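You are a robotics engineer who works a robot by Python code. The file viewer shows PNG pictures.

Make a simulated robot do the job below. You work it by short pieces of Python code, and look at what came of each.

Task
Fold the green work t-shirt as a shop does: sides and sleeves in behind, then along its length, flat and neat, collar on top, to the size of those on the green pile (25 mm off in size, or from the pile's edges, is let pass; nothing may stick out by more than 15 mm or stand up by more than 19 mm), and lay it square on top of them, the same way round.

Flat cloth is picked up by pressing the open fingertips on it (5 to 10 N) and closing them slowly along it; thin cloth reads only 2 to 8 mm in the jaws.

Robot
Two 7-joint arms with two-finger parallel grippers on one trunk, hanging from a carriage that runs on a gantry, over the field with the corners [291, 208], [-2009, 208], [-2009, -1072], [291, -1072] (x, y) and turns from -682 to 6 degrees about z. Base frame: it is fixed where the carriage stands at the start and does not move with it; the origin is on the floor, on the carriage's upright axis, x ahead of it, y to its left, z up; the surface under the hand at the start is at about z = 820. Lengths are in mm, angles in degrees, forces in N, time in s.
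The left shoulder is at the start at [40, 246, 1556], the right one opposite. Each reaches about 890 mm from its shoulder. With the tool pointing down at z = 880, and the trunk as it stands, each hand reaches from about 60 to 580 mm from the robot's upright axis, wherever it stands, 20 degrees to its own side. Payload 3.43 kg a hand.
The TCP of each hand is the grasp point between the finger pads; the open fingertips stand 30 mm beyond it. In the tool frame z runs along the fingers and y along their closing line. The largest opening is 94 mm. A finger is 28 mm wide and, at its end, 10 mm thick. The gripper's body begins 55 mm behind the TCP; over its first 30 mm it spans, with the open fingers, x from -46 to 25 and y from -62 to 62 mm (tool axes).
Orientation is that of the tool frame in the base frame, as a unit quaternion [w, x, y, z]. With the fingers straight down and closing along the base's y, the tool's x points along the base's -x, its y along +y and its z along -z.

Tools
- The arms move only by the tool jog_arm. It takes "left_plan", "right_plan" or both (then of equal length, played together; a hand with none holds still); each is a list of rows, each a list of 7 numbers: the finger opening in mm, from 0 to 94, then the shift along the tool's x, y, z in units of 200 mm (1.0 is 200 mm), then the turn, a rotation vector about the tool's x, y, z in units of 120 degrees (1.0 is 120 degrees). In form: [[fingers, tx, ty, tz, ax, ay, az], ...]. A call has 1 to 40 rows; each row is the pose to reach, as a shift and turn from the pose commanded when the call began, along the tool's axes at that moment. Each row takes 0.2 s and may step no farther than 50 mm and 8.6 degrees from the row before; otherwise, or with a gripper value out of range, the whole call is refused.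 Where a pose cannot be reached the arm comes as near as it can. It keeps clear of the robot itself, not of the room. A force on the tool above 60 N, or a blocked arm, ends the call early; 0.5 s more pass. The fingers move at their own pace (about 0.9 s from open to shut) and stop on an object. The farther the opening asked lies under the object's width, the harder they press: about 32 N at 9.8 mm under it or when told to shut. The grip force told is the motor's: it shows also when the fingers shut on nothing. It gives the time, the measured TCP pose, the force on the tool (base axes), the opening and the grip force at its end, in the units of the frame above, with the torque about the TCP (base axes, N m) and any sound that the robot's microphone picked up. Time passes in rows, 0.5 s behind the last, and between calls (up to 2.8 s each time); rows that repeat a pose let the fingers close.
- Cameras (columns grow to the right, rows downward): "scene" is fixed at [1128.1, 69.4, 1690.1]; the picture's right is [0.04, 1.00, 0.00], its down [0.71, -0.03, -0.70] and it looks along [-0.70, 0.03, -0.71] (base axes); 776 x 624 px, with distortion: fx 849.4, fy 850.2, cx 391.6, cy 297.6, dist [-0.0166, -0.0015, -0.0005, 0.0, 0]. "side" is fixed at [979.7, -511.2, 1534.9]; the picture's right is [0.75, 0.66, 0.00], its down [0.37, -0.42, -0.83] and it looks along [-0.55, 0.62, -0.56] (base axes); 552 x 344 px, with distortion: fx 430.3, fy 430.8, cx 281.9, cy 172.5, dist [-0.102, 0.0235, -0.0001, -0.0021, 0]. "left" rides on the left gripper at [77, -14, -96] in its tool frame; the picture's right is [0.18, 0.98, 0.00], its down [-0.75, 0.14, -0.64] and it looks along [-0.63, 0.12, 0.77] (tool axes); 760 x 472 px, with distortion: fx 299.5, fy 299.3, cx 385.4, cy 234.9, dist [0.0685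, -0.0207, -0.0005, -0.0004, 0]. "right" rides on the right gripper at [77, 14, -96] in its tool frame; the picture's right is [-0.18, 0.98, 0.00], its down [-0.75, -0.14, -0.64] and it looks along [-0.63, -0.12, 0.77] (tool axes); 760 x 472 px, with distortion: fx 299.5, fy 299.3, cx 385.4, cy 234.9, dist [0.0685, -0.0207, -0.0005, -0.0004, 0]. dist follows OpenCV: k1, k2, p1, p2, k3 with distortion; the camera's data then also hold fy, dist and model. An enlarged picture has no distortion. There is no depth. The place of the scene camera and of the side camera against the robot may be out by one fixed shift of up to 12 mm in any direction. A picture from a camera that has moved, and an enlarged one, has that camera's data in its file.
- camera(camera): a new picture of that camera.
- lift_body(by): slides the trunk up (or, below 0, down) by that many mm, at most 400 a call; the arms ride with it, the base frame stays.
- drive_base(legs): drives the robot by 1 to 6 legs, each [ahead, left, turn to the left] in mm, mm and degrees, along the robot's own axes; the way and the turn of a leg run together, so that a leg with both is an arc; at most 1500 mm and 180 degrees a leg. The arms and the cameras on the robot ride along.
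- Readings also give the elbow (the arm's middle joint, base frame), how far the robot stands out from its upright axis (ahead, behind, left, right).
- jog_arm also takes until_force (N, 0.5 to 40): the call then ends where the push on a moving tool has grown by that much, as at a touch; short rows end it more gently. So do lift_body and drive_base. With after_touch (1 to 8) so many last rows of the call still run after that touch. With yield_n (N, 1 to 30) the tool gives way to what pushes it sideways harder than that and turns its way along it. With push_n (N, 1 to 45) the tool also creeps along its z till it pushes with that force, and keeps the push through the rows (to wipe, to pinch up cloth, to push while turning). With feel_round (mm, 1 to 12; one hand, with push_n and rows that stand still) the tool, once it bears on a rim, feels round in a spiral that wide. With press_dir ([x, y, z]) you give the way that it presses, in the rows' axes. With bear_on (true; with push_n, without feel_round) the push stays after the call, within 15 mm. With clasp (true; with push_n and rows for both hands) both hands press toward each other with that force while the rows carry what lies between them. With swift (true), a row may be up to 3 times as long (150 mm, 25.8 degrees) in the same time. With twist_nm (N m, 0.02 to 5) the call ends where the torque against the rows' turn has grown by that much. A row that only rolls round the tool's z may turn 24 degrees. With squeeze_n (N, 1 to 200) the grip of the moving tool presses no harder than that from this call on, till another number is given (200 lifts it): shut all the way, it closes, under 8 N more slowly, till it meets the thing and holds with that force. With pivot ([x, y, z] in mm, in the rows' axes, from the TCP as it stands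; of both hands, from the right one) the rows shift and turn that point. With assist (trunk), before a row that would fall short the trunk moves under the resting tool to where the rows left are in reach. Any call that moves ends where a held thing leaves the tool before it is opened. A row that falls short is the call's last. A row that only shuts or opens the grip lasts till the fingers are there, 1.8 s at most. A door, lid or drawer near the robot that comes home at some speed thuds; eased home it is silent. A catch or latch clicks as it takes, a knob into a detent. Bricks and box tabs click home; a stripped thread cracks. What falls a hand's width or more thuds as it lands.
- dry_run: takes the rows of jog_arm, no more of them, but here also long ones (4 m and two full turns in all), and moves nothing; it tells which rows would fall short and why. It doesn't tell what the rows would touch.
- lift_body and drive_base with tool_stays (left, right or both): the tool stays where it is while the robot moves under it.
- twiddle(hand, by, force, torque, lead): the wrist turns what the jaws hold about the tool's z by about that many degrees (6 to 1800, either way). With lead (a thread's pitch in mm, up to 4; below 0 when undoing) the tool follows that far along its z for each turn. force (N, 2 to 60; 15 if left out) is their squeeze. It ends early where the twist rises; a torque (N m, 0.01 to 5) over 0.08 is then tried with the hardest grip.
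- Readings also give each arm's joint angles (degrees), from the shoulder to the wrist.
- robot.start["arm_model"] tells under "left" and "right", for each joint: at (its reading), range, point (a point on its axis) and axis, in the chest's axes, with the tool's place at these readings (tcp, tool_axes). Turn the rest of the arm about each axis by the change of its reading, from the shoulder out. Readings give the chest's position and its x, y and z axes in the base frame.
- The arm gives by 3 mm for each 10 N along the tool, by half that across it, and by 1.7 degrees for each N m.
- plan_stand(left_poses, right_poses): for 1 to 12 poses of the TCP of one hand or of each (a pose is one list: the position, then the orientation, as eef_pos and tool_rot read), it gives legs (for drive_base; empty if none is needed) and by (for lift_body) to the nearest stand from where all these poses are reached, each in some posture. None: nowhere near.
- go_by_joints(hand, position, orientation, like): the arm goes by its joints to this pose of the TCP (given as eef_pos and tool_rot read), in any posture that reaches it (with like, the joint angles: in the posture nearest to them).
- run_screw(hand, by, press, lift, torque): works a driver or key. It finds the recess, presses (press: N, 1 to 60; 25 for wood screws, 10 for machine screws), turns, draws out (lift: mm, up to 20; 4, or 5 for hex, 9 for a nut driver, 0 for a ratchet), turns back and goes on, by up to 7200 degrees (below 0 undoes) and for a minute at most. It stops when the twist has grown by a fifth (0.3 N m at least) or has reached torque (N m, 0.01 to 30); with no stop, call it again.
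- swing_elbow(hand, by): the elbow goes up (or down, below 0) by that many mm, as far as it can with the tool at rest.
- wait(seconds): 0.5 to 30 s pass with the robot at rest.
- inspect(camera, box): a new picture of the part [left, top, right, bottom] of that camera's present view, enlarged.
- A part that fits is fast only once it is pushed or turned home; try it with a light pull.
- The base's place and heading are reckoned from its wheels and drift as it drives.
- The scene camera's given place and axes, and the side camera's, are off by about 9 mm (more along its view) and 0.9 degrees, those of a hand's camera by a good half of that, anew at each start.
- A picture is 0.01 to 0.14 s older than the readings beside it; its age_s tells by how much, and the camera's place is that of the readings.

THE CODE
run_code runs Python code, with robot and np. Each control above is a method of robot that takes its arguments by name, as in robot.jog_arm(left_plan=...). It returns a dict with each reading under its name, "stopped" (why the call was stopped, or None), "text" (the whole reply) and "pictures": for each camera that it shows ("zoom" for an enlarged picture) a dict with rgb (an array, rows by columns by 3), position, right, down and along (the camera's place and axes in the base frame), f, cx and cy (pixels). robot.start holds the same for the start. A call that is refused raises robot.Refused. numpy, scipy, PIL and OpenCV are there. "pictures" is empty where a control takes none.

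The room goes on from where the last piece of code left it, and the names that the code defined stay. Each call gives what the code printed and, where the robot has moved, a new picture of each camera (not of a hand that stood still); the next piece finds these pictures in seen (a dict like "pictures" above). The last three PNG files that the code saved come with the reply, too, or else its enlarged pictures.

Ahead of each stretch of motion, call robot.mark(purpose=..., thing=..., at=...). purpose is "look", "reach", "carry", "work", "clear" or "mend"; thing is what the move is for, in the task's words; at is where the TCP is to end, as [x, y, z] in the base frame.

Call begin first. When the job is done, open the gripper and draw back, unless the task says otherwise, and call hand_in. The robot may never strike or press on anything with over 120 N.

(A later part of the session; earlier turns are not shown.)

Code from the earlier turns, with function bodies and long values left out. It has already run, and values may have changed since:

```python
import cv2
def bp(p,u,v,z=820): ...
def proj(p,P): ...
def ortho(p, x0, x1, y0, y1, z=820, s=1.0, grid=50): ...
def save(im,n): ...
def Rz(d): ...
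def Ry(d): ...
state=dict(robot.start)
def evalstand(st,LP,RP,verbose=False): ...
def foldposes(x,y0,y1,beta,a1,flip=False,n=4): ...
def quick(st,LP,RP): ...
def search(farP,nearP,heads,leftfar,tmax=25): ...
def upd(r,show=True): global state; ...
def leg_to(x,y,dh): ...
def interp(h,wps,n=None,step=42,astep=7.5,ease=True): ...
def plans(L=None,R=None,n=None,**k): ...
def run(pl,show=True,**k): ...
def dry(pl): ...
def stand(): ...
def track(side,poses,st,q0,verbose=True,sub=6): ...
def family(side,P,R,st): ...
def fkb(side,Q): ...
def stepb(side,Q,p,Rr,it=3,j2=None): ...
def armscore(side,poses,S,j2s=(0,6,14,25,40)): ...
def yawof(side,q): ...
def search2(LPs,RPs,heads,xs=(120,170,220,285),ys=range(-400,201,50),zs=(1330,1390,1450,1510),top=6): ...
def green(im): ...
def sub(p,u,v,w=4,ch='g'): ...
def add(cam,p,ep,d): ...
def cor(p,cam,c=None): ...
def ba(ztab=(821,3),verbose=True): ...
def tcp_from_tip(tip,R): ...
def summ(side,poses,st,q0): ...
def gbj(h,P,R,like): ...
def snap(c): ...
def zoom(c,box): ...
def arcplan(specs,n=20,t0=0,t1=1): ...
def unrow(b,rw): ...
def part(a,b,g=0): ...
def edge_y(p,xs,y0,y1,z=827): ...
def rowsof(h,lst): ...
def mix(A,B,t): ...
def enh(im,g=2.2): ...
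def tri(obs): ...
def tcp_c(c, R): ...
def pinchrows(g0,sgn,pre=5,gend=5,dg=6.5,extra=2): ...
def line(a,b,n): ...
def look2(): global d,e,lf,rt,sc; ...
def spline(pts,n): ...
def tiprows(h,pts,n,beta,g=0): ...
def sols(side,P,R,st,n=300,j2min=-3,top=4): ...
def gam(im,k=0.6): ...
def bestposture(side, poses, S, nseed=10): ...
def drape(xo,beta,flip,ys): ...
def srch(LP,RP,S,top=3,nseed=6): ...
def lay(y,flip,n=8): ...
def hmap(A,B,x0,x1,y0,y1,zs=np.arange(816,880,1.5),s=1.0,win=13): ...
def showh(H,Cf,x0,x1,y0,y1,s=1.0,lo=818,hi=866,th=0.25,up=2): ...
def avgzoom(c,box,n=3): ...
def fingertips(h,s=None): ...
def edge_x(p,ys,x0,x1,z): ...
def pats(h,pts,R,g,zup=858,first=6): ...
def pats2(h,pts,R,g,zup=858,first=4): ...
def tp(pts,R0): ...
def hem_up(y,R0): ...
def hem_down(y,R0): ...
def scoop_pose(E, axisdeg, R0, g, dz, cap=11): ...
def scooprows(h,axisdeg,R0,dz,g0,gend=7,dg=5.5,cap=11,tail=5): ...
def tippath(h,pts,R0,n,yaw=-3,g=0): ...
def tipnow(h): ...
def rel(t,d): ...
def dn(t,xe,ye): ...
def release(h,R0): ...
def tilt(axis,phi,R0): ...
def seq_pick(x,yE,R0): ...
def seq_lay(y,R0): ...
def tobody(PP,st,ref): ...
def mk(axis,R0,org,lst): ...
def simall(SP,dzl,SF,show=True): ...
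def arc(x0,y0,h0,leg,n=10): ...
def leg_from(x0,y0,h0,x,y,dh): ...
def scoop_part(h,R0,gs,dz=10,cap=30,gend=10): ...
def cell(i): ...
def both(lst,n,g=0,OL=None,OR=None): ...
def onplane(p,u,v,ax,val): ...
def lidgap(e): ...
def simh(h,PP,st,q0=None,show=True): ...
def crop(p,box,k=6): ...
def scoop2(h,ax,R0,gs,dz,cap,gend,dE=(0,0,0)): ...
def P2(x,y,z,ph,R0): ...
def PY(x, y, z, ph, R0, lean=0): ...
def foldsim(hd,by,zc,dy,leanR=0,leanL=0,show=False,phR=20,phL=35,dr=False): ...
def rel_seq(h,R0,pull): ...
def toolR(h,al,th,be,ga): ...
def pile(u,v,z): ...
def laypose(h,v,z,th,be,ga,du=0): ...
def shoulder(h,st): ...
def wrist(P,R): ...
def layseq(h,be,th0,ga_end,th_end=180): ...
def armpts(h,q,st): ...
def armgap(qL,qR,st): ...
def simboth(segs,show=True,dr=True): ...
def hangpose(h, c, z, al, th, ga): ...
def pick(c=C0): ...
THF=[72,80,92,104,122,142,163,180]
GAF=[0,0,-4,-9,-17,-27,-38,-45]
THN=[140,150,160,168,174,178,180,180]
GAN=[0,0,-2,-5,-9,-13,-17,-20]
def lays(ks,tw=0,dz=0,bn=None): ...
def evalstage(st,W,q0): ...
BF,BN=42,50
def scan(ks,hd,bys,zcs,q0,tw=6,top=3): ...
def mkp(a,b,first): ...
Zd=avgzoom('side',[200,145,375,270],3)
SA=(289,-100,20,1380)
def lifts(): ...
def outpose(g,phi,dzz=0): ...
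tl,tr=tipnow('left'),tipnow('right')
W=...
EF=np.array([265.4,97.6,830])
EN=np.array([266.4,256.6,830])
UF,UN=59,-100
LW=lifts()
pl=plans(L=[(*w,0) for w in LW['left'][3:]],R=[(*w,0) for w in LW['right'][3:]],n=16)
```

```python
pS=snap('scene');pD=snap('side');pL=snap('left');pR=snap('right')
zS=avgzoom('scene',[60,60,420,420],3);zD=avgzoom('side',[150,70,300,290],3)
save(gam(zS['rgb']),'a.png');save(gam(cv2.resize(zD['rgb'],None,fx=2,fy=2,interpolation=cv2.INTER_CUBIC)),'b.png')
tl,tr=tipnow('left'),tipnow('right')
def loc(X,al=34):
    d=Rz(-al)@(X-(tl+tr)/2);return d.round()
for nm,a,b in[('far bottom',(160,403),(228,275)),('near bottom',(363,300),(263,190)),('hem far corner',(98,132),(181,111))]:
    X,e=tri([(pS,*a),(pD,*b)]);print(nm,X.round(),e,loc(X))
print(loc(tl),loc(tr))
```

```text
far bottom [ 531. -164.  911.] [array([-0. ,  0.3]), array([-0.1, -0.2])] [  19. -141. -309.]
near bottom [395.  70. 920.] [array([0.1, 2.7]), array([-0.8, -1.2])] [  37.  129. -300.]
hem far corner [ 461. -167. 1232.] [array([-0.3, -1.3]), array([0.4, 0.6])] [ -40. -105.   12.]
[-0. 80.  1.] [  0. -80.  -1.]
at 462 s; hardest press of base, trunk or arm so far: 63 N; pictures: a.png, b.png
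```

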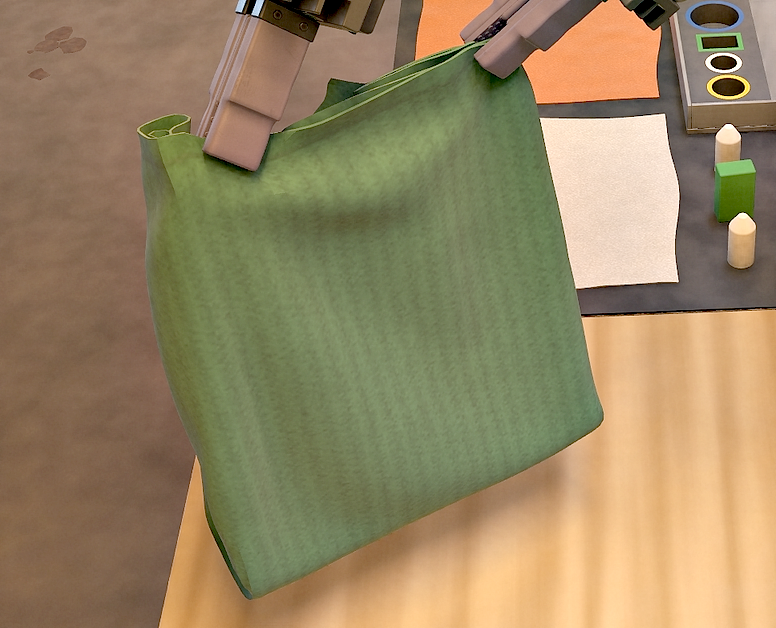

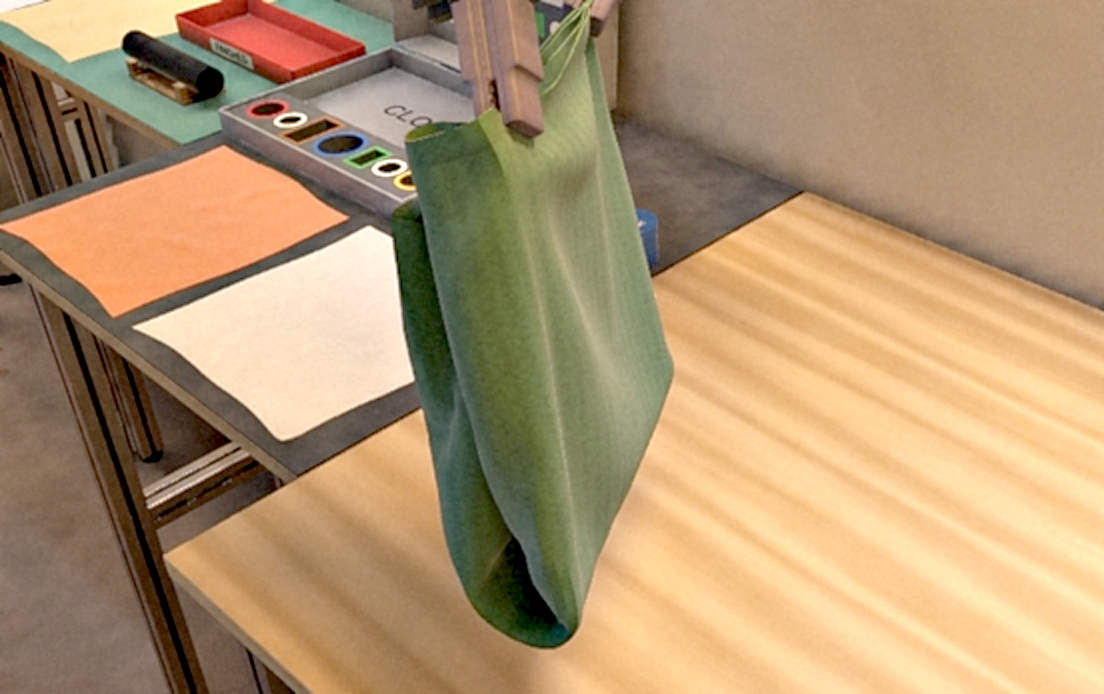

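```python
LAY=[(-192,1198),(-135,1160),(-72,1116),(-28,1080),(20,1035),(62,990),(103,935),(124,892)]
def trans(a,b,k,n=2):
    # drive first, then trunk, tools staying at lay pose k
    m=(b[0],b[1],b[2],a[3]);W=lays([k],tw=6);h_=lambda p,q,f:tuple(np.array(p)*(1-f)+np.array(q)*f)
    return [(h_(a,m,f),W) for f in np.linspace(0,1,n+1)[1:]]+[(h_(m,b,f),W) for f in np.linspace(0,1,n+1)[1:-1]]
SA=(289,-40,20,1350);SC=(289,205,20,1135)
Q=simboth([(SA,lays([0,1,2,3,4],tw=6))]+trans(SA,SC,4)+[(SC,lays([4,5,6,7],tw=6))])
SA=(289,-100,20,1380);SB=(289,70,20,1240);SC=(289,205,20,1140)
Q=simboth([(SA,lays([0,1,2],tw=6))]+trans(SA,SB,2)+[(SB,lays([2,3,4,5],tw=6))]+trans(SB,SC,5)+[(SC,lays([5,6,7],tw=6))])
```

```text
0 [ 49 -22 -37  67 -29 -45  87] [  53   15   16   74  -61  -79 -108] err [0 0] gap 51 elL [ 525  154 1167] lid 687 ymax 205 elRz 1176
1 [ 42 -16 -31  70 -34 -35  88] [  51   19   -5   73  -47  -76 -108] err [0 0] gap 48 elL [ 500  180 1129] lid 651 ymax 205 elRz 1174
2 [ 38 -12 -24  67 -39 -25  90] [  56   19  -26   65  -35  -72 -110] err [0 0] gap 46 elL [ 482  205 1108] lid 625 ymax 206 elRz 1191
3 [ 37  -9 -19  62 -43 -17  91] [  61   15  -39   55  -28  -69 -114] err [0 0] gap 45 elL [ 476  221 1103] lid 614 ymax 221 elRz 1210
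4 [ 39  -6 -16  53 -47 -10  90] [  69    3  -52   29  -21  -61 -124] err [0 0] gap 41 elL [ 479  244 1109] lid 610 ymax 265 elRz 1248
5 [ 36 -16 -22  52 -35 -13  87] [  58   23  -44   56  -32  -66 -119] err [0 0] gap 41 elL [ 480  300 1108] lid 598 ymax 328 elRz 1201
6 [ 46 -22 -53  39 -15  -2 108] [  51   36  -35   67  -40  -62 -118] err [0 0] gap 41 elL [ 513  389 1153] lid 621 ymax 450 elRz 1190
7 [ 49 -19 -49  56 -20 -17 114] [  57   32  -22   68  -59  -72 -115] err [0 0] gap 41 elL [ 522  411 1053] lid 627 ymax 450 elRz 1108
8 [ 56 -21 -43  62 -28 -27 121] [  68   25   -9   62  -74  -85 -115] err [0 0] gap 41 elL [544 412 982] lid 649 ymax 450 elRz 1048
9 [ 52 -16 -41  63 -31 -24 122] [  70   23  -24   56  -67  -84 -123] err [0 0] gap 40 elL [533 436 958] lid 638 ymax 450 elRz 1056
10 [ 50 -12 -41  62 -34 -21 121] [  76   17  -40   40  -56  -81 -135] err [0 0] gap 46 elL [522 457 941] lid 627 ymax 457 elRz 1076
11 [ 49 -10 -41  59 -35 -19 120] [  80    6  -51   19  -37  -77 -155] err [0 0] gap 40 elL [518 466 936] lid 623 ymax 466 elRz 1094
dry: every row is in reach
0 [ 40 -22 -25  72 -32 -48  73] [  51   17    2   73  -54  -73 -103] err [0 0] gap 51 elL [ 497   89 1161] lid 689 ymax 145 elRz 1200
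1 [ 36 -19 -15  71 -41 -38  75] [  54   18  -18   68  -40  -71 -104] err [0 0] gap 48 elL [ 479  107 1139] lid 664 ymax 145 elRz 1211
2 [ 35 -15  -7  64 -48 -28  77] [  60   14  -36   56  -28  -67 -107] err [0 0] gap 46 elL [ 474  133 1131] lid 647 ymax 166 elRz 1236
3 [ 33 -21 -13  63 -38 -29  73] [  53   23  -27   66  -36  -68 -107] err [0 0] gap 46 elL [ 470  176 1133] lid 626 ymax 230 elRz 1211
4 [ 37 -22 -31  57 -25 -22  81] [  47   29  -18   72  -44  -65 -107] err [0 0] gap 46 elL [ 484  252 1149] lid 614 ymax 315 elRz 1199
5 [ 40 -22 -31  64 -28 -29  88] [  53   26  -10   72  -55  -73 -105] err [0 0] gap 46 elL [ 497  257 1091] lid 623 ymax 315 elRz 1149
6 [ 46 -22 -31  68 -32 -35  96] [  60   20   -1   69  -64  -83 -106] err [0 0] gap 46 elL [ 518  264 1047] lid 642 ymax 315 elRz 1109
7 [ 42 -19 -26  68 -36 -30  98] [  61   22  -17   67  -56  -79 -109] err [0 0] gap 45 elL [ 502  281 1023] lid 623 ymax 315 elRz 1112
8 [ 40 -15 -22  66 -40 -25 100] [  66   20  -34   57  -48  -76 -115] err [0 0] gap 41 elL [ 492  302 1009] lid 609 ymax 315 elRz 1130
9 [ 40 -12 -19  62 -44 -21 100] [  72   11  -47   39  -41  -72 -126] err [0 0] gap 40 elL [ 488  322 1005] lid 601 ymax 322 elRz 1158
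10 [ 39 -17 -23  60 -37 -22  97] [  67   20  -42   51  -49  -74 -123] err [0 0] gap 40 elL [ 490  354 1008] lid 599 ymax 383 elRz 1136
11 [ 40 -22 -30  54 -28 -20  97] [  63   28  -37   58  -54  -72 -122] err [0 0] gap 40 elL [ 497  392 1022] lid 603 ymax 450 elRz 1124
12 [ 42 -22 -30  60 -30 -26 102] [  66   26  -31   58  -61  -77 -121] err [0 0] gap 40 elL [505 395 981] lid 611 ymax 450 elRz 1090
13 [ 46 -22 -30  63 -33 -30 108] [  71   24  -25   55  -68  -82 -121] err [0 0] gap 40 elL [518 400 947] lid 623 ymax 450 elRz 1062
14 [ 44 -18 -28  61 -36 -28 107] [  76   17  -41   40  -57  -80 -134] err [0 0] gap 46 elL [509 421 931] lid 614 ymax 450 elRz 1081
15 [ 44 -16 -28  58 -37 -26 106] [  80    6  -52   18  -37  -77 -155] err [0 0] gap 41 elL [506 432 926] lid 611 ymax 450 elRz 1098
dry: every row is in reach
at 462 s; hardest press of base, trunk or arm so far: 63 N; pictures: scene, side
```

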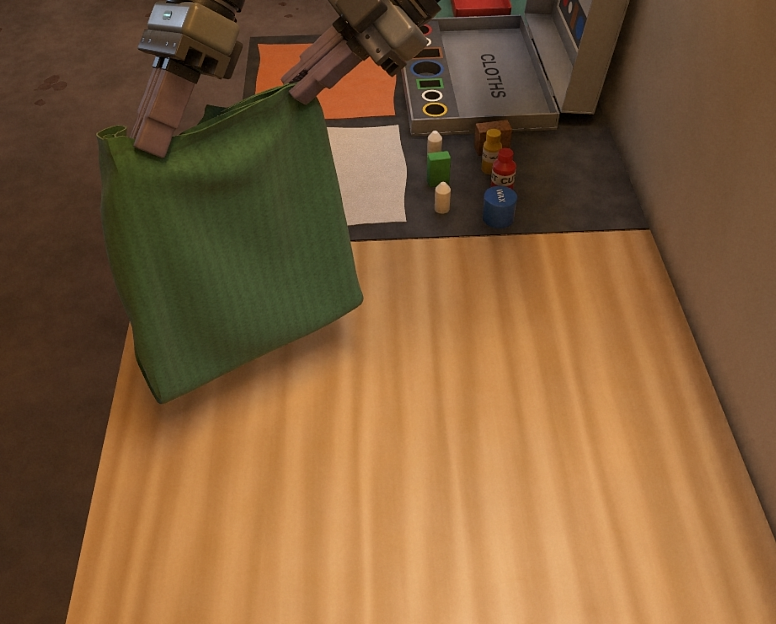

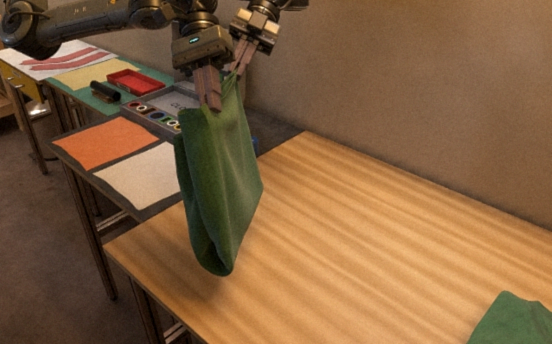

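```python
def lays(ks,tw=6,dz=0,du=0):
    return {'right':[laypose('right',LAY[k][0],LAY[k][1]+dz,THF[k],BF+tw*k/7,GAF[k],du) for k in ks],'left':[laypose('left',LAY[k][0],LAY[k][1]+dz,THN[k],BN,GAN[k],du) for k in ks]}
WA={h:tobody(w,SA,stand()) for h,w in lays([0]).items()}
# keep the two tips a fixed distance apart on the way: one middle waypoint
tA={h:WA[h][0][0]+WA[h][0][1][:,2]*30 for h in WA};print(tA,np.linalg.norm(tA['left']-tA['right']))
cm=((tA['left']+tA['right'])/2+(tl+tr)/2)/2
mid={h:hangpose(h,cm[:2],cm[2],52.5,71 if h=='right' else 127,0) for h in WA}
Q=simboth([(stand(),{h:[mid[h],WA[h][0]] for h in WA})],dr=False)
pl=plans(L=[(*mid['left'],0),(*WA['left'][0],0)],R=[(*mid['right'],0),(*WA['right'][0],0)],n=13)
assert dry(pl)
robot.mark(purpose='carry',thing='green work t-shirt',at=list(WA['left'][0][0]))
r=run(pl);tl,tr=tipnow('left'),tipnow('right');print(tl,tr)
save(gam(avgzoom('side',[100,20,340,260])['rgb']),'c.png')
```

```text
{'right': array([ 551.1, -150.4, 1339.3]), 'left': array([ 400.9,  -98.1, 1339.3])} 158.99999999999991
0 [ 41 -22  -9  65 -56 -51  56] [ 42  22 -15  83 -32 -79 -90] err [0 0] gap 42 elL [  22  272 1304] lid 280 ymax 389 elRz 1305
1 [ 40 -22 -27  71 -31 -47  74] [  51   16    2   73  -53  -73 -104] err [0 0] gap 49 elL [  18  264 1304] lid 283 ymax 389 elRz 1340
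dry: every row is in reach
t 465.3 stopped None base [-235.6, 138.4, 3.8] chest [-236.0, 140.6, 1521.5]
left [383.3, -77.1, 1351.4] [0.312, -0.038, 0.84, -0.442] F [-1.4, -0.9, 0.7] open 5.0 grip 22.4 q [46.7, -15.1, -36.8, 70.8, -33.8, -41.3, 89.5]
right [530.6, -150.0, 1360.2] [-0.086, 0.9, -0.209, 0.372] F [0.1, -2.8, 1.3] open 4.0 grip 20.4 q [50.7, 16.0, 3.1, 73.1, -52.3, -73.7, -104.8]
["left joints allow a turn about the tool's z of: [360.0, -20.0]", "right joints allow a turn about the tool's z of: [180.0, -160.0]", 'hardest press of base, trunk or arm so far: 63 N', 'stops so far: 5']
[ 400.   -98.7 1339. ] [ 551.8 -150.  1339. ]
at 467 s; hardest press of base, trunk or arm so far: 63 N; pictures: scene, right, left, side, c.png
```

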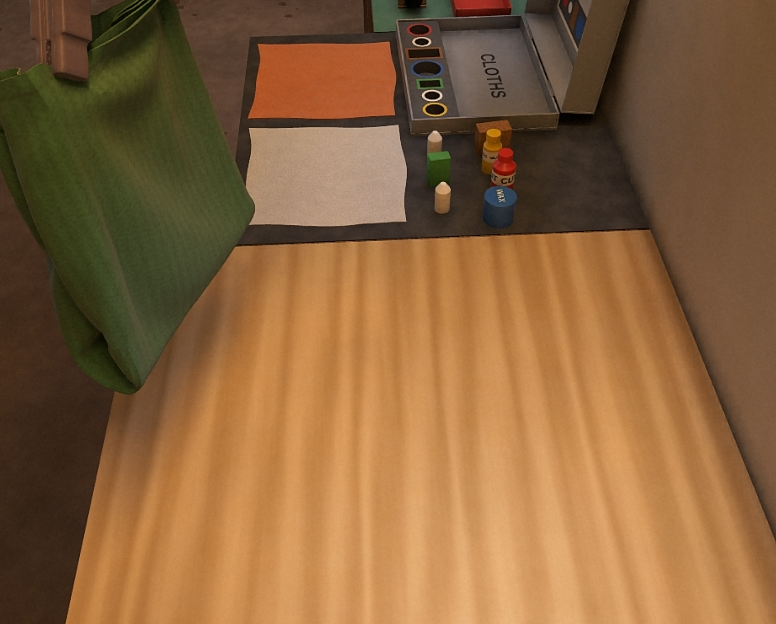

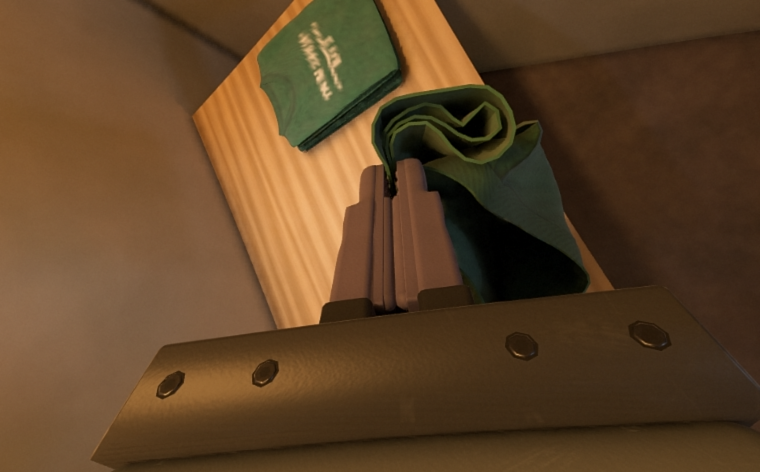

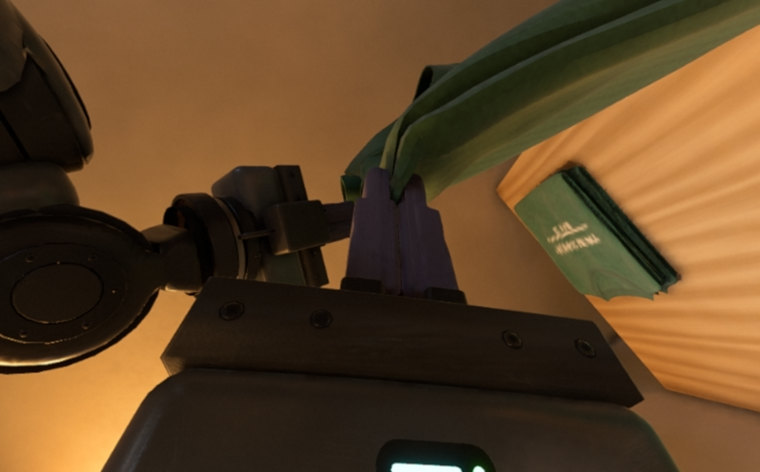

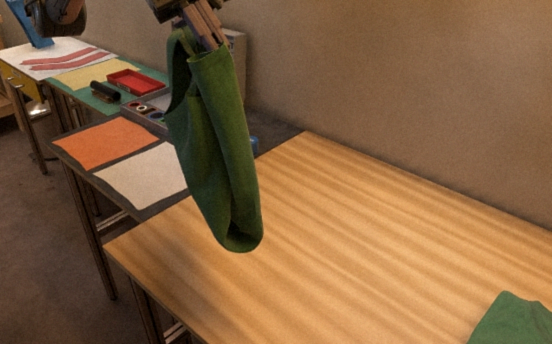

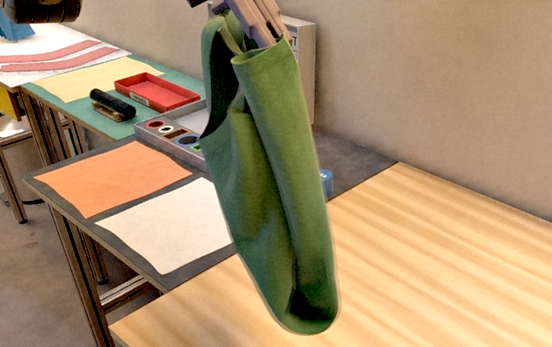

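```python
pS=snap('scene');pD=snap('side');pL=snap('left');pR=snap('right')
zD=avgzoom('side',[130,0,290,130],3);zD2=avgzoom('side',[140,120,320,270],3);zS=avgzoom('scene',[0,0,300,420],2)
save(np.vstack([gam(zD['rgb']),gam(zD2['rgb'])]),'a.png');save(gam(zS['rgb']),'b.png');save(gam(zoom('right',[330,50,630,320])['rgb']),'c.png')
print(state['time'])
```

```text
465.3
at 467 s; hardest press of base, trunk or arm so far: 63 N; pictures: a.png, b.png, c.png
```

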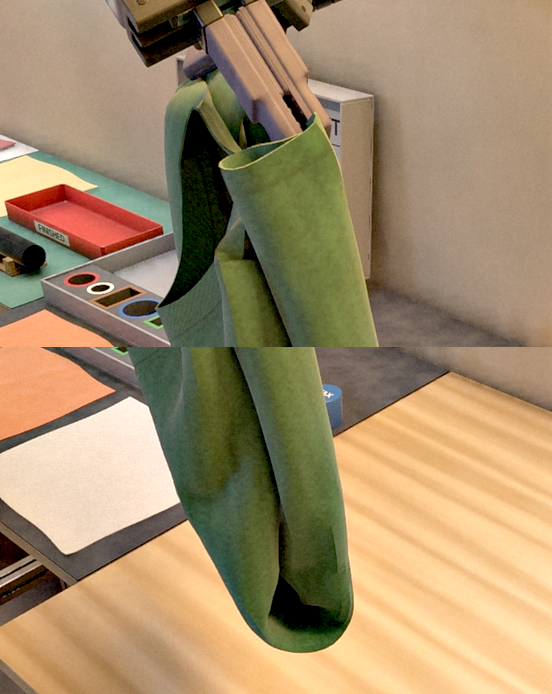

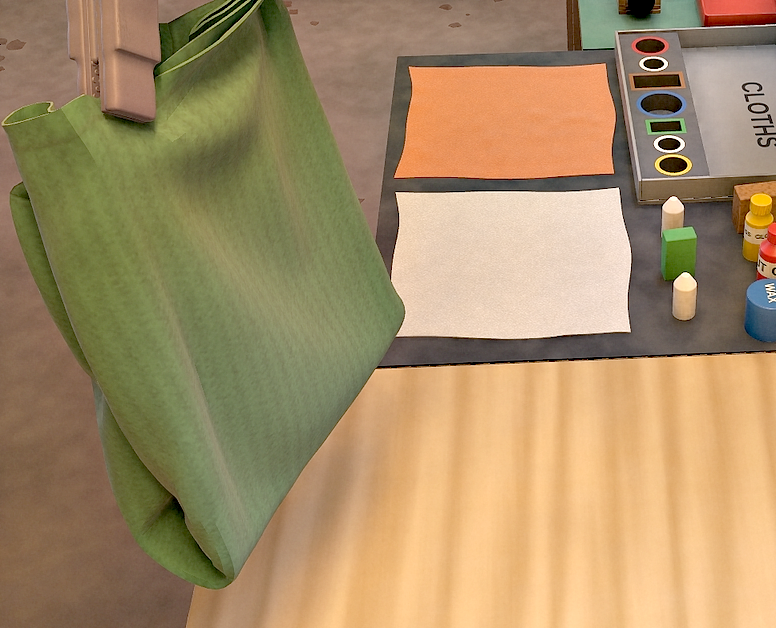

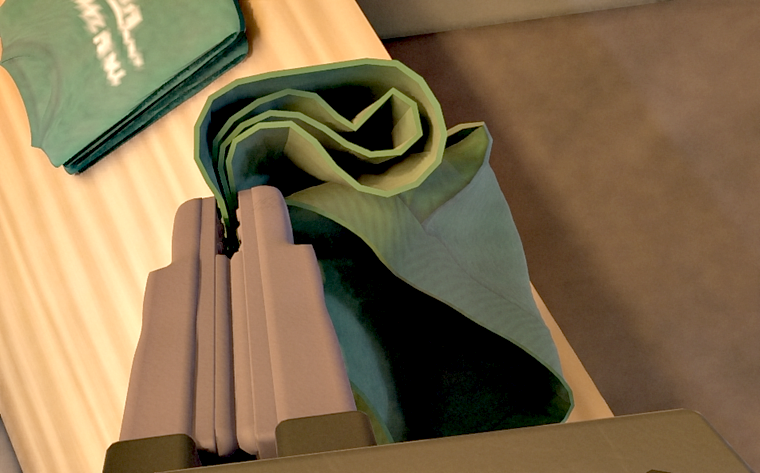

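```python
X,e=tri([(pS,128,393),(pD,243,252)]);print('far bottom',X.round(),e,loc(X,70.8))
X=bp(pS,255,212,1339-298);print('near bottom',X.round(),loc(X,70.8))
o1=ortho(pR,880,1280,-220,280,z=875,s=1.5);o2=ortho(pL,880,1280,-220,280,z=875,s=1.5);save(gam(np.hstack([o1,o2])),'a.png')
robot.mark(purpose='carry',thing='green work t-shirt',at=[float(v) for v in lays([0])['left'][0][0]+[0,0,141]])
r=upd(robot.drive_base(legs=[leg_to(289,-100,20-stand()[2])]));print(tipnow('left'),tipnow('right'),[l for l in r['text'].split('\n') if 'stop' in l or 'cut' in l])
```

```text
far bottom [ 588. -169. 1009.] [array([-0., -3.]), array([1. , 1.4])] [  -5. -121. -330.]
near bottom [ 356.  -52. 1041.] [  29.  137. -298.]
t 469.9 stopped None base [290.7, -103.9, 19.9] chest [288.2, -101.3, 1521.5]
left [943.6, -139.0, 1350.9] [0.373, -0.157, 0.826, -0.393] F [-1.9, -0.5, 1.5] open 5.0 grip 22.0 q [46.5, -15.1, -37.1, 71.1, -33.2, -41.5, 89.4]
right [1105.1, -168.4, 1359.5] [-0.137, 0.921, -0.082, 0.356] F [-0.6, -2.0, 0.3] open 4.0 grip 20.6 q [50.6, 16.0, 3.1, 73.2, -52.2, -73.7, -104.8]
[ 965.8 -155.  1338.5] [1125.4 -162.6 1338.2] ['stops so far: 5']
at 470 s; hardest press of base, trunk or arm so far: 63 N; pictures: scene, right, left, side, a.png
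```

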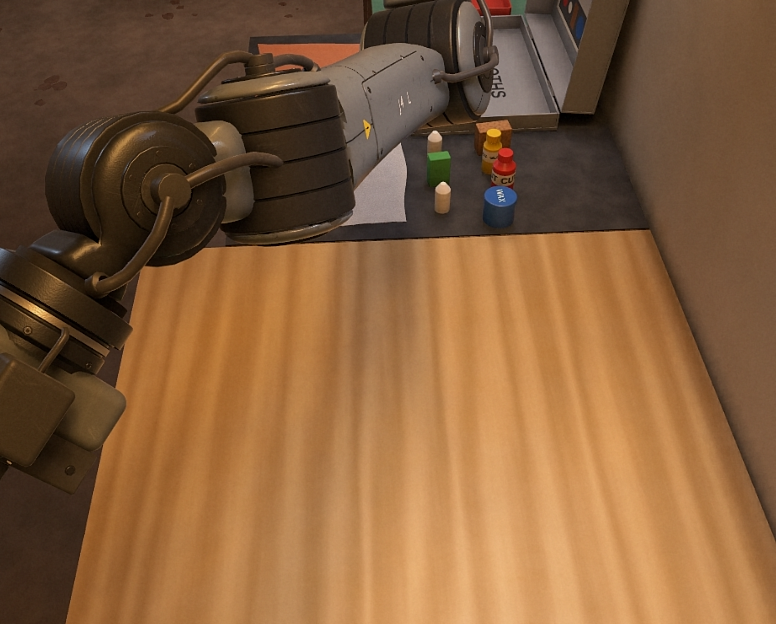

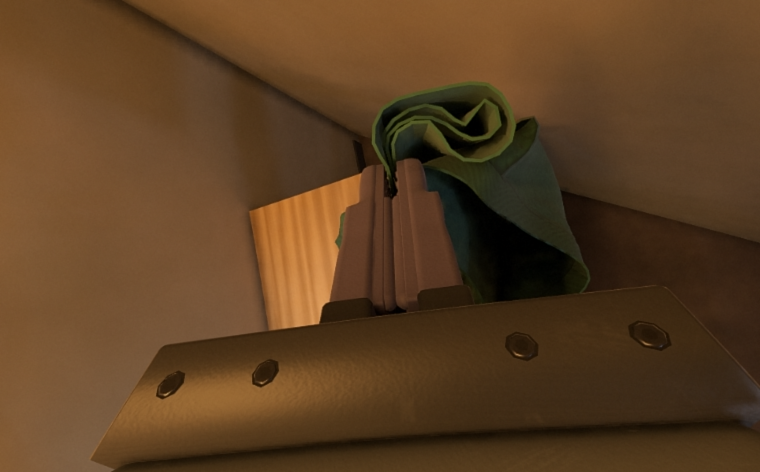

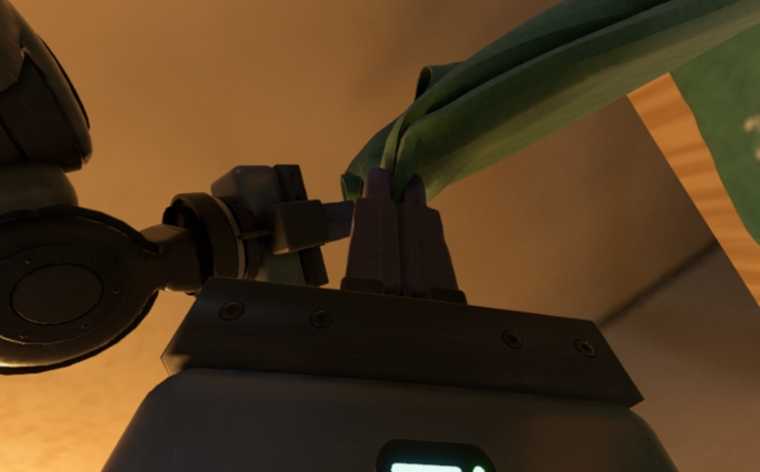

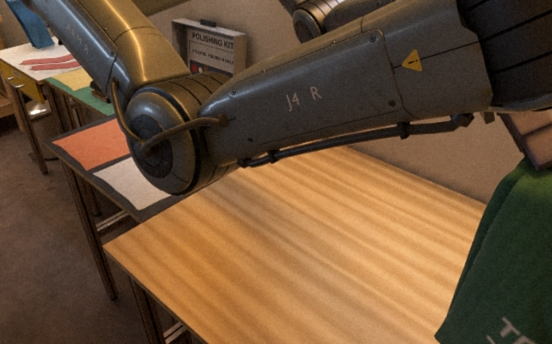

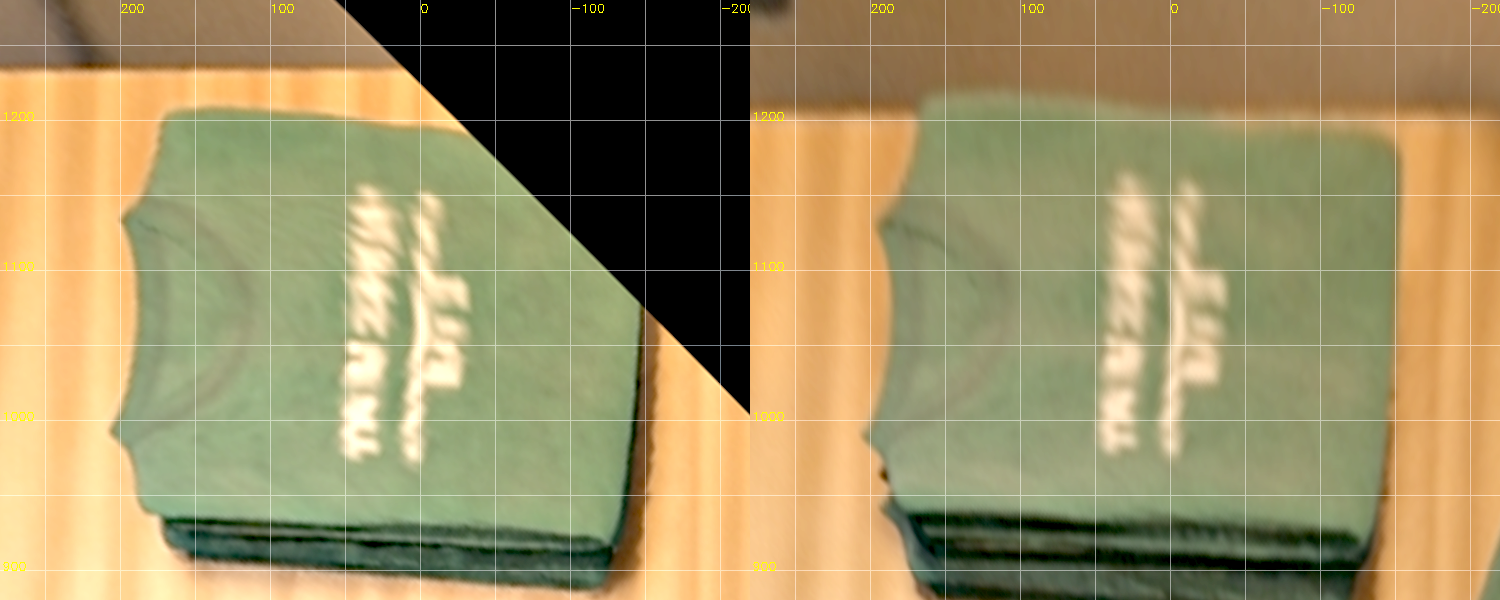

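```python
pL0,pR0=pL,pR;pL=snap('left');pR=snap('right');pD=snap('side')
save(np.hstack([gam(crop(pR0,[240,0,420,170],5)['rgb']),gam(crop(pL0,[500,145,700,315],5)['rgb'])]),'a.png')
save(np.hstack([gam(crop(pR,[230,150,380,340],4)['rgb']),gam(crop(pL,[610,30,760,220],4)['rgb'])]),'b.png')
for nm,P in[('nearneck',(1011,223,868)),('farneck',(1161,214,868)),('tablecorner',(1306,515,820)),('farfold',(1205,-150,872)),('tablecorner2',(1306,-255,820))]:
    print(nm,[proj(p,P)[0].round(1) for p in(pR0,pL0,pR,pL)])
```

```text
nearneck [array([274. , 132.6]), array([653.6, 305.6]), array([338.1, 300.8]), array([-10000., -10000.])]
farneck [array([254.4,  82.9]), array([607. , 305.8]), array([329.9, 238.7]), array([835.1, 273.8])]
tablecorner [array([191.1, 113.6]), array([667.4, 390.2]), array([248.6, 210.3]), array([816. , 396.3])]
farfold [array([349.3, -47. ]), array([512., 210.]), array([479.1, 178.1]), array([651.7,  53.8])]
tablecorner2 [array([ 378.2, -102.3]), array([495.3, 190.6]), array([529.3, 114.1]), array([587.3,  25. ])]
at 472 s; hardest press of base, trunk or arm so far: 63 N; pictures: a.png, b.png
```

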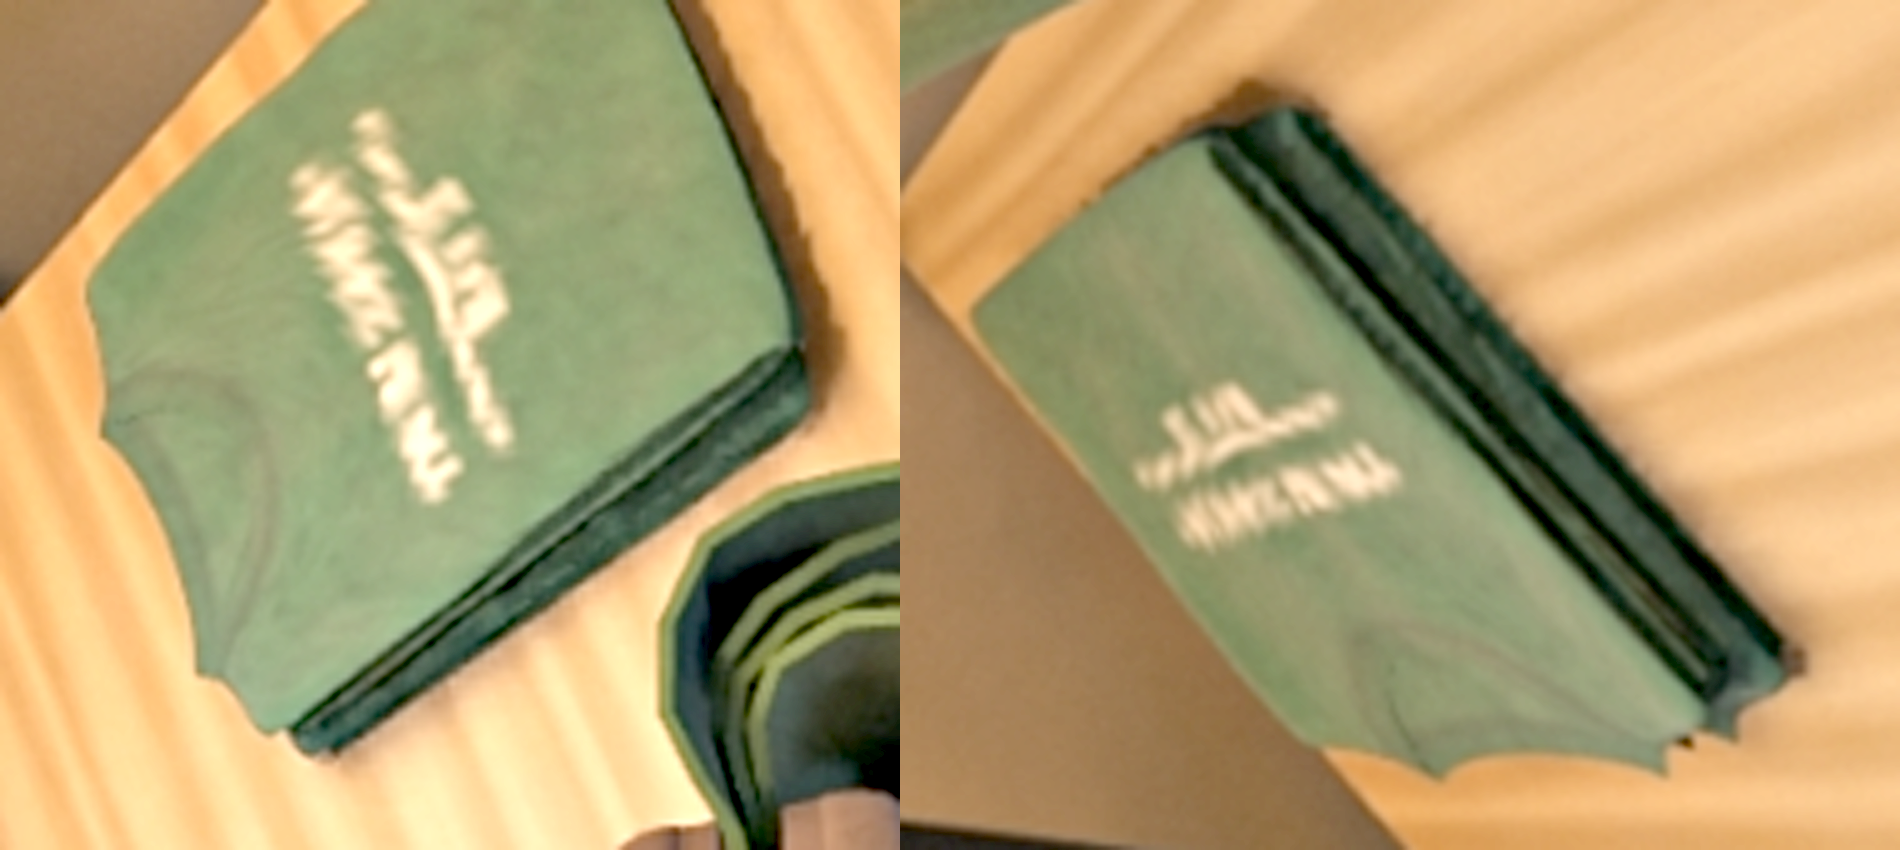

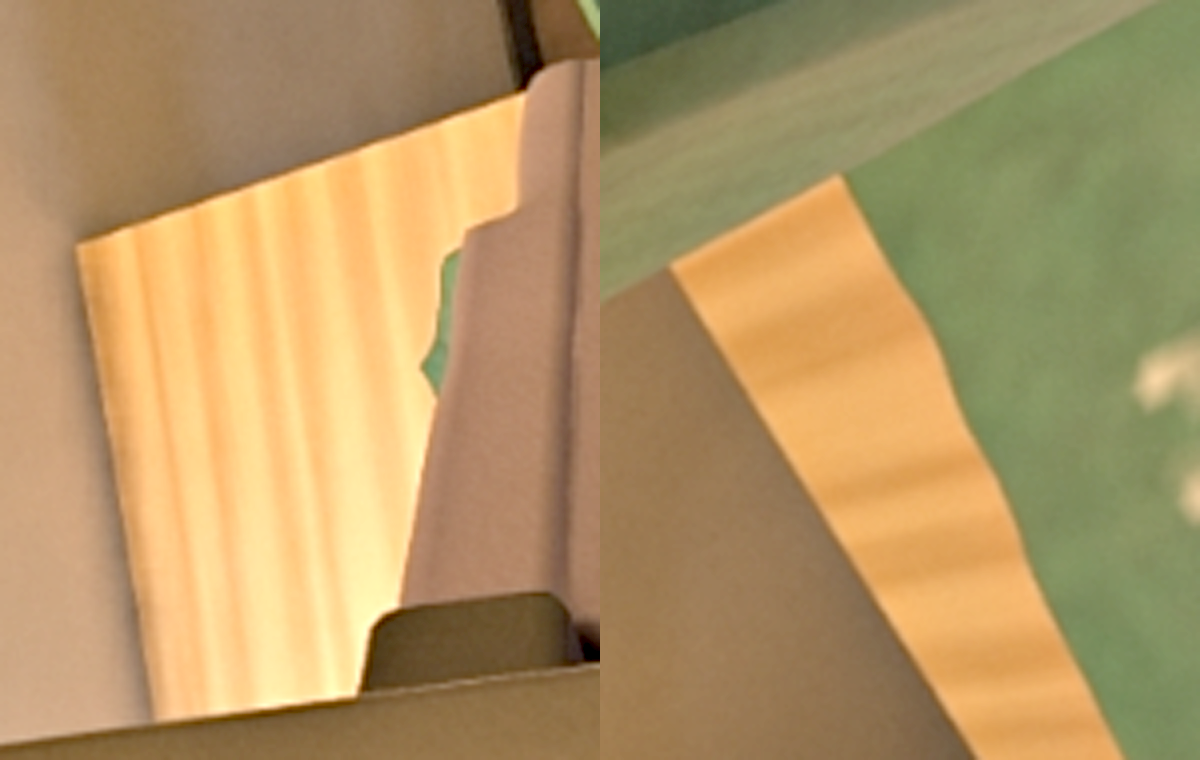

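```python
cR=lambda u,v:(240+(u+.5)/5-.5,(v+.5)/5-.5);cL=lambda u,v:(500+(u-900+.5)/5-.5,145+(v+.5)/5-.5);nR=lambda u,v:(230+(u+.5)/4-.5,150+(v+.5)/4-.5);nL=lambda u,v:(610+(u-600+.5)/4-.5,30+(v+.5)/4-.5)
print('far neck',tri([(pR0,*cR(99,433)),(pL0,*cL(1443,780)),(pR,*nR(420,367))]),bp(pR,*nR(420,367),866))
print('near neck',tri([(pR0,*cR(196,672)),(pL0,*cL(1668,778))]),bp(pR0,*cR(196,672),864),bp(pL0,*cL(1668,778),864))
print('table corner',bp(pR,*nR(77,246),820),bp(pR,*nR(520,93),820),bp(pL,*nL(670,266),820),bp(pL,*nL(975,758),820))
print('far edge',[bp(pL,*nL(u,v),870).round() for u,v in((840,176),(935,335),(995,475),(1122,758))])
print('far shoulder',bp(pR,*nR(445,252),868),bp(pR0,*cR(87,290),868),bp(pL0,*cL(1300,742),868))
print('near fold top',bp(pR0,*cR(790,340),872),bp(pL0,*cL(1208,138),872),'bottom',bp(pR0,*cR(808,405),828),bp(pL0,*cL(1305,110),826))
print('near shoulder',bp(pR0,*cR(262,732),868),bp(pL0,*cL(1703,715),868))
print('far fold',bp(pL0,*cL(972,315),872))
pDo=pD
print('side cam pile', [bp(Zd if False else pD,u,v,868).round() for u,v in((505,291),(525,301))])
```

```text
far neck (array([1151.5,  206.1,  861. ]), [array([ 0.4, -1.2]), array([0.9, 1.1]), array([0.3, 0.4])]) [1152.2  203.4  866. ]
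near neck (array([996.5, 209.5, 870. ]), [array([ 0.2, -0. ]), array([-0. ,  0.2])]) [1001.9  214.2  864. ] [1004.8  211.8  864. ]
table corner [1303.4  514.5  820. ] [1307.   125.2  820. ] [1310.2 -112.5  820. ] [1311.6  144.4  820. ]
far edge [array([1201., -113.,  870.]), array([1201.,  -48.,  870.]), array([1208.,    6.,  870.]), array([1222.,  124.,  870.])]
far shoulder [1215.1  169.6  868. ] [1209.1  174.1  868. ] [1230.   165.3  868. ]
near fold top [ 921.1 -126.1  872. ] [ 919.9 -129.2  872. ] bottom [ 921.2 -115.   828. ] [ 922.7 -116.4  826. ]
near shoulder [947.8 190.6 868. ] [953.2 183.  868. ]
far fold [1185.5 -150.8  872. ]
side cam pile [array([948., 194., 868.]), array([988., 195., 868.])]
at 472 s; hardest press of base, trunk or arm so far: 63 N; pictures: none, as the robot has not moved
```

```python
PC=np.array([1072.,33]);EU=Rz(-4)@[1.,0,0];EV=Rz(-4)@[0,1.,0]
def laypose(h,v,z,th,be,ga,du=0):
    R=toolR(h,86,th,be,ga);return tcp_from_tip(pile((UF if h=='right' else UN)+du,v,z),R),R
LAY=[(-228,1169),(-135,1158),(-72,1120),(-28,1083),(20,1034),(62,986),(103,931),(124,889)]
ROLL=[6,6,6,5,4,3,1,0]
def lays(ks,tw=6,dz=0,du=0):
    return {'right':[laypose('right',LAY[k][0],LAY[k][1]+dz+ROLL[k],THF[k],BF+tw*k/7+ROLL[k]*.7,GAF[k],du) for k in ks],'left':[laypose('left',LAY[k][0],LAY[k][1]+dz-ROLL[k],THN[k],BN+ROLL[k]*.7,GAN[k],du) for k in ks]}
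s0=stand();print(s0);SA=(s0[0],s0[1],s0[2],1360);SB=(289,60,20,1240);SC=(289,205,20,1140)
Q=simboth([(SA,lays([0,1,2]))]+trans(SA,SB,2)+[(SB,lays([2,3,4,5]))]+trans(SB,SC,5)+[(SC,lays([5,6,7]))])
```

```text
(288.2, -101.3, 19.9, 1521.5)
0 [ 44 -15 -45  73 -21 -41  86] [  44   20    4   82  -51  -72 -104] err [0 0] gap 46 elL [ 504  120 1144] lid 680 ymax 144 elRz 1154
1 [ 39  -8 -34  76 -33 -31  92] [  52   19  -20   74  -36  -73 -104] err [0 0] gap 45 elL [ 481  163 1119] lid 640 ymax 163 elRz 1186
2 [ 36  -4 -27  72 -38 -20  94] [  59   16  -38   63  -27  -70 -106] err [0 0] gap 43 elL [ 464  185 1106] lid 616 ymax 185 elRz 1213
3 [ 36 -11 -32  70 -29 -23  91] [  52   24  -29   72  -34  -70 -106] err [0 0] gap 43 elL [ 470  222 1107] lid 608 ymax 226 elRz 1189
4 [ 36 -18 -38  64 -20 -23  87] [  46   30  -19   78  -42  -68 -106] err [0 0] gap 43 elL [ 479  257 1120] lid 606 ymax 305 elRz 1175
5 [ 39 -20 -36  69 -23 -30  91] [  51   26  -11   78  -51  -75 -107] err [0 0] gap 43 elL [ 490  256 1072] lid 617 ymax 305 elRz 1129
6 [ 43 -21 -33  72 -26 -37  94] [  57   21   -3   76  -58  -83 -108] err [0 0] gap 43 elL [ 506  252 1031] lid 633 ymax 305 elRz 1092
7 [ 39 -18 -28  72 -32 -31  97] [  59   23  -18   72  -51  -80 -110] err [0 0] gap 41 elL [ 491  268 1011] lid 615 ymax 305 elRz 1100
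8 [ 37 -15 -23  69 -38 -26  99] [  64   20  -35   62  -45  -77 -116] err [0 0] gap 38 elL [482 289 999] lid 601 ymax 305 elRz 1121
9 [ 38 -11 -19  64 -43 -22 100] [  71   12  -48   43  -39  -73 -127] err [0 0] gap 39 elL [480 310 996] lid 595 ymax 310 elRz 1150
10 [ 37 -17 -24  61 -34 -23  96] [  65   21  -42   55  -47  -74 -124] err [0 0] gap 39 elL [ 482  345 1001] lid 592 ymax 378 elRz 1127
11 [ 39 -22 -33  55 -25 -20  97] [  61   30  -37   62  -53  -73 -123] err [0 0] gap 39 elL [ 492  389 1017] lid 598 ymax 450 elRz 1114
12 [ 41 -22 -33  61 -27 -26 102] [  64   27  -30   62  -60  -78 -122] err [0 0] gap 39 elL [500 392 975] lid 605 ymax 450 elRz 1078
13 [ 45 -22 -32  64 -30 -30 108] [  68   24  -23   60  -67  -83 -123] err [0 0] gap 39 elL [512 397 940] lid 618 ymax 450 elRz 1047
14 [ 44 -18 -30  61 -35 -27 108] [  74   17  -39   42  -56  -82 -134] err [0 0] gap 47 elL [508 420 929] lid 613 ymax 450 elRz 1072
15 [ 44 -16 -29  57 -37 -25 106] [  79    6  -51   20  -37  -78 -154] err [0 0] gap 40 elL [507 431 927] lid 612 ymax 450 elRz 1093
dry: every row is in reach
at 472 s; hardest press of base, trunk or arm so far: 63 N; pictures: scene, side
```

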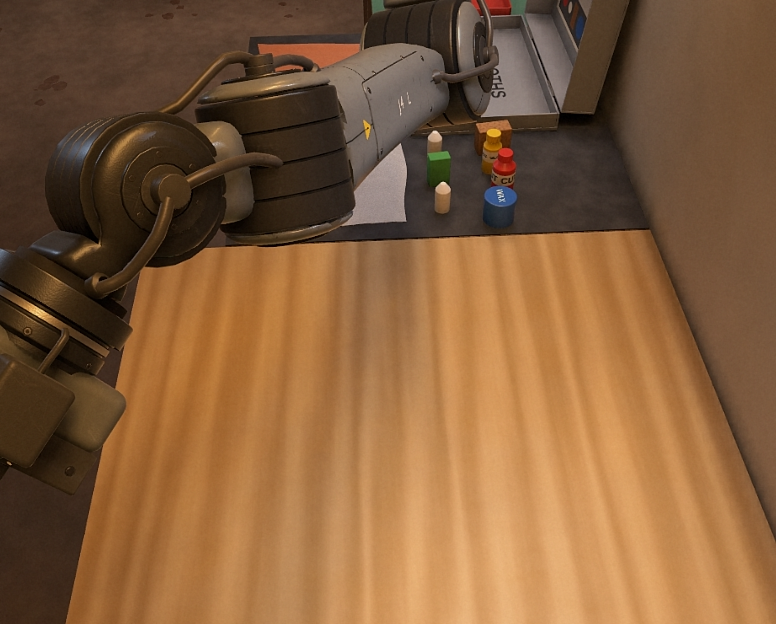

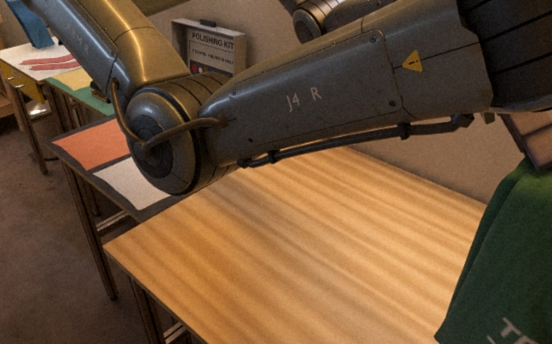

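```python
W0={h:tobody(w,SA,stand()) for h,w in lays([0]).items()}
pl=plans(L=[(*W0['left'][0],0)],R=[(*W0['right'][0],0)],n=5);assert dry(pl)
robot.mark(purpose='carry',thing='green work t-shirt',at=[float(v) for v in lays([0])['left'][0][0]])
r=run(pl,False);assert not r['stopped']
r=upd(robot.lift_body(by=1360-stand()[3]));print(tipnow('left'),tipnow('right'))
```

```text
dry: every row is in reach
["left joints allow a turn about the tool's z of: [360.0, -10.0]", "right joints allow a turn about the tool's z of: [140.0, -120.0]", 'hardest press of base, trunk or arm so far: 63 N', 'stops so far: 5']
t 475.9 stopped None base [291.1, -104.0, 19.9] chest [289.0, -101.5, 1360.2]
left [934.4, -172.8, 1175.0] [0.401, -0.165, 0.812, -0.39] F [-1.4, -1.8, 1.5] open 5.0 grip 21.9 q [43.8, -15.6, -45.1, 72.5, -21.1, -40.5, 86.1]
right [1093.9, -203.4, 1195.6] [-0.133, 0.906, -0.091, 0.391] F [0.7, -1.8, 0.6] open 4.0 grip 20.8 q [44.5, 19.4, 4.5, 81.5, -52.0, -71.6, -103.6]
[ 957.8 -187.8 1163.8] [1115.9 -198.3 1175.8]
at 476 s; hardest press of base, trunk or arm so far: 63 N; pictures: scene, right, left, side
```

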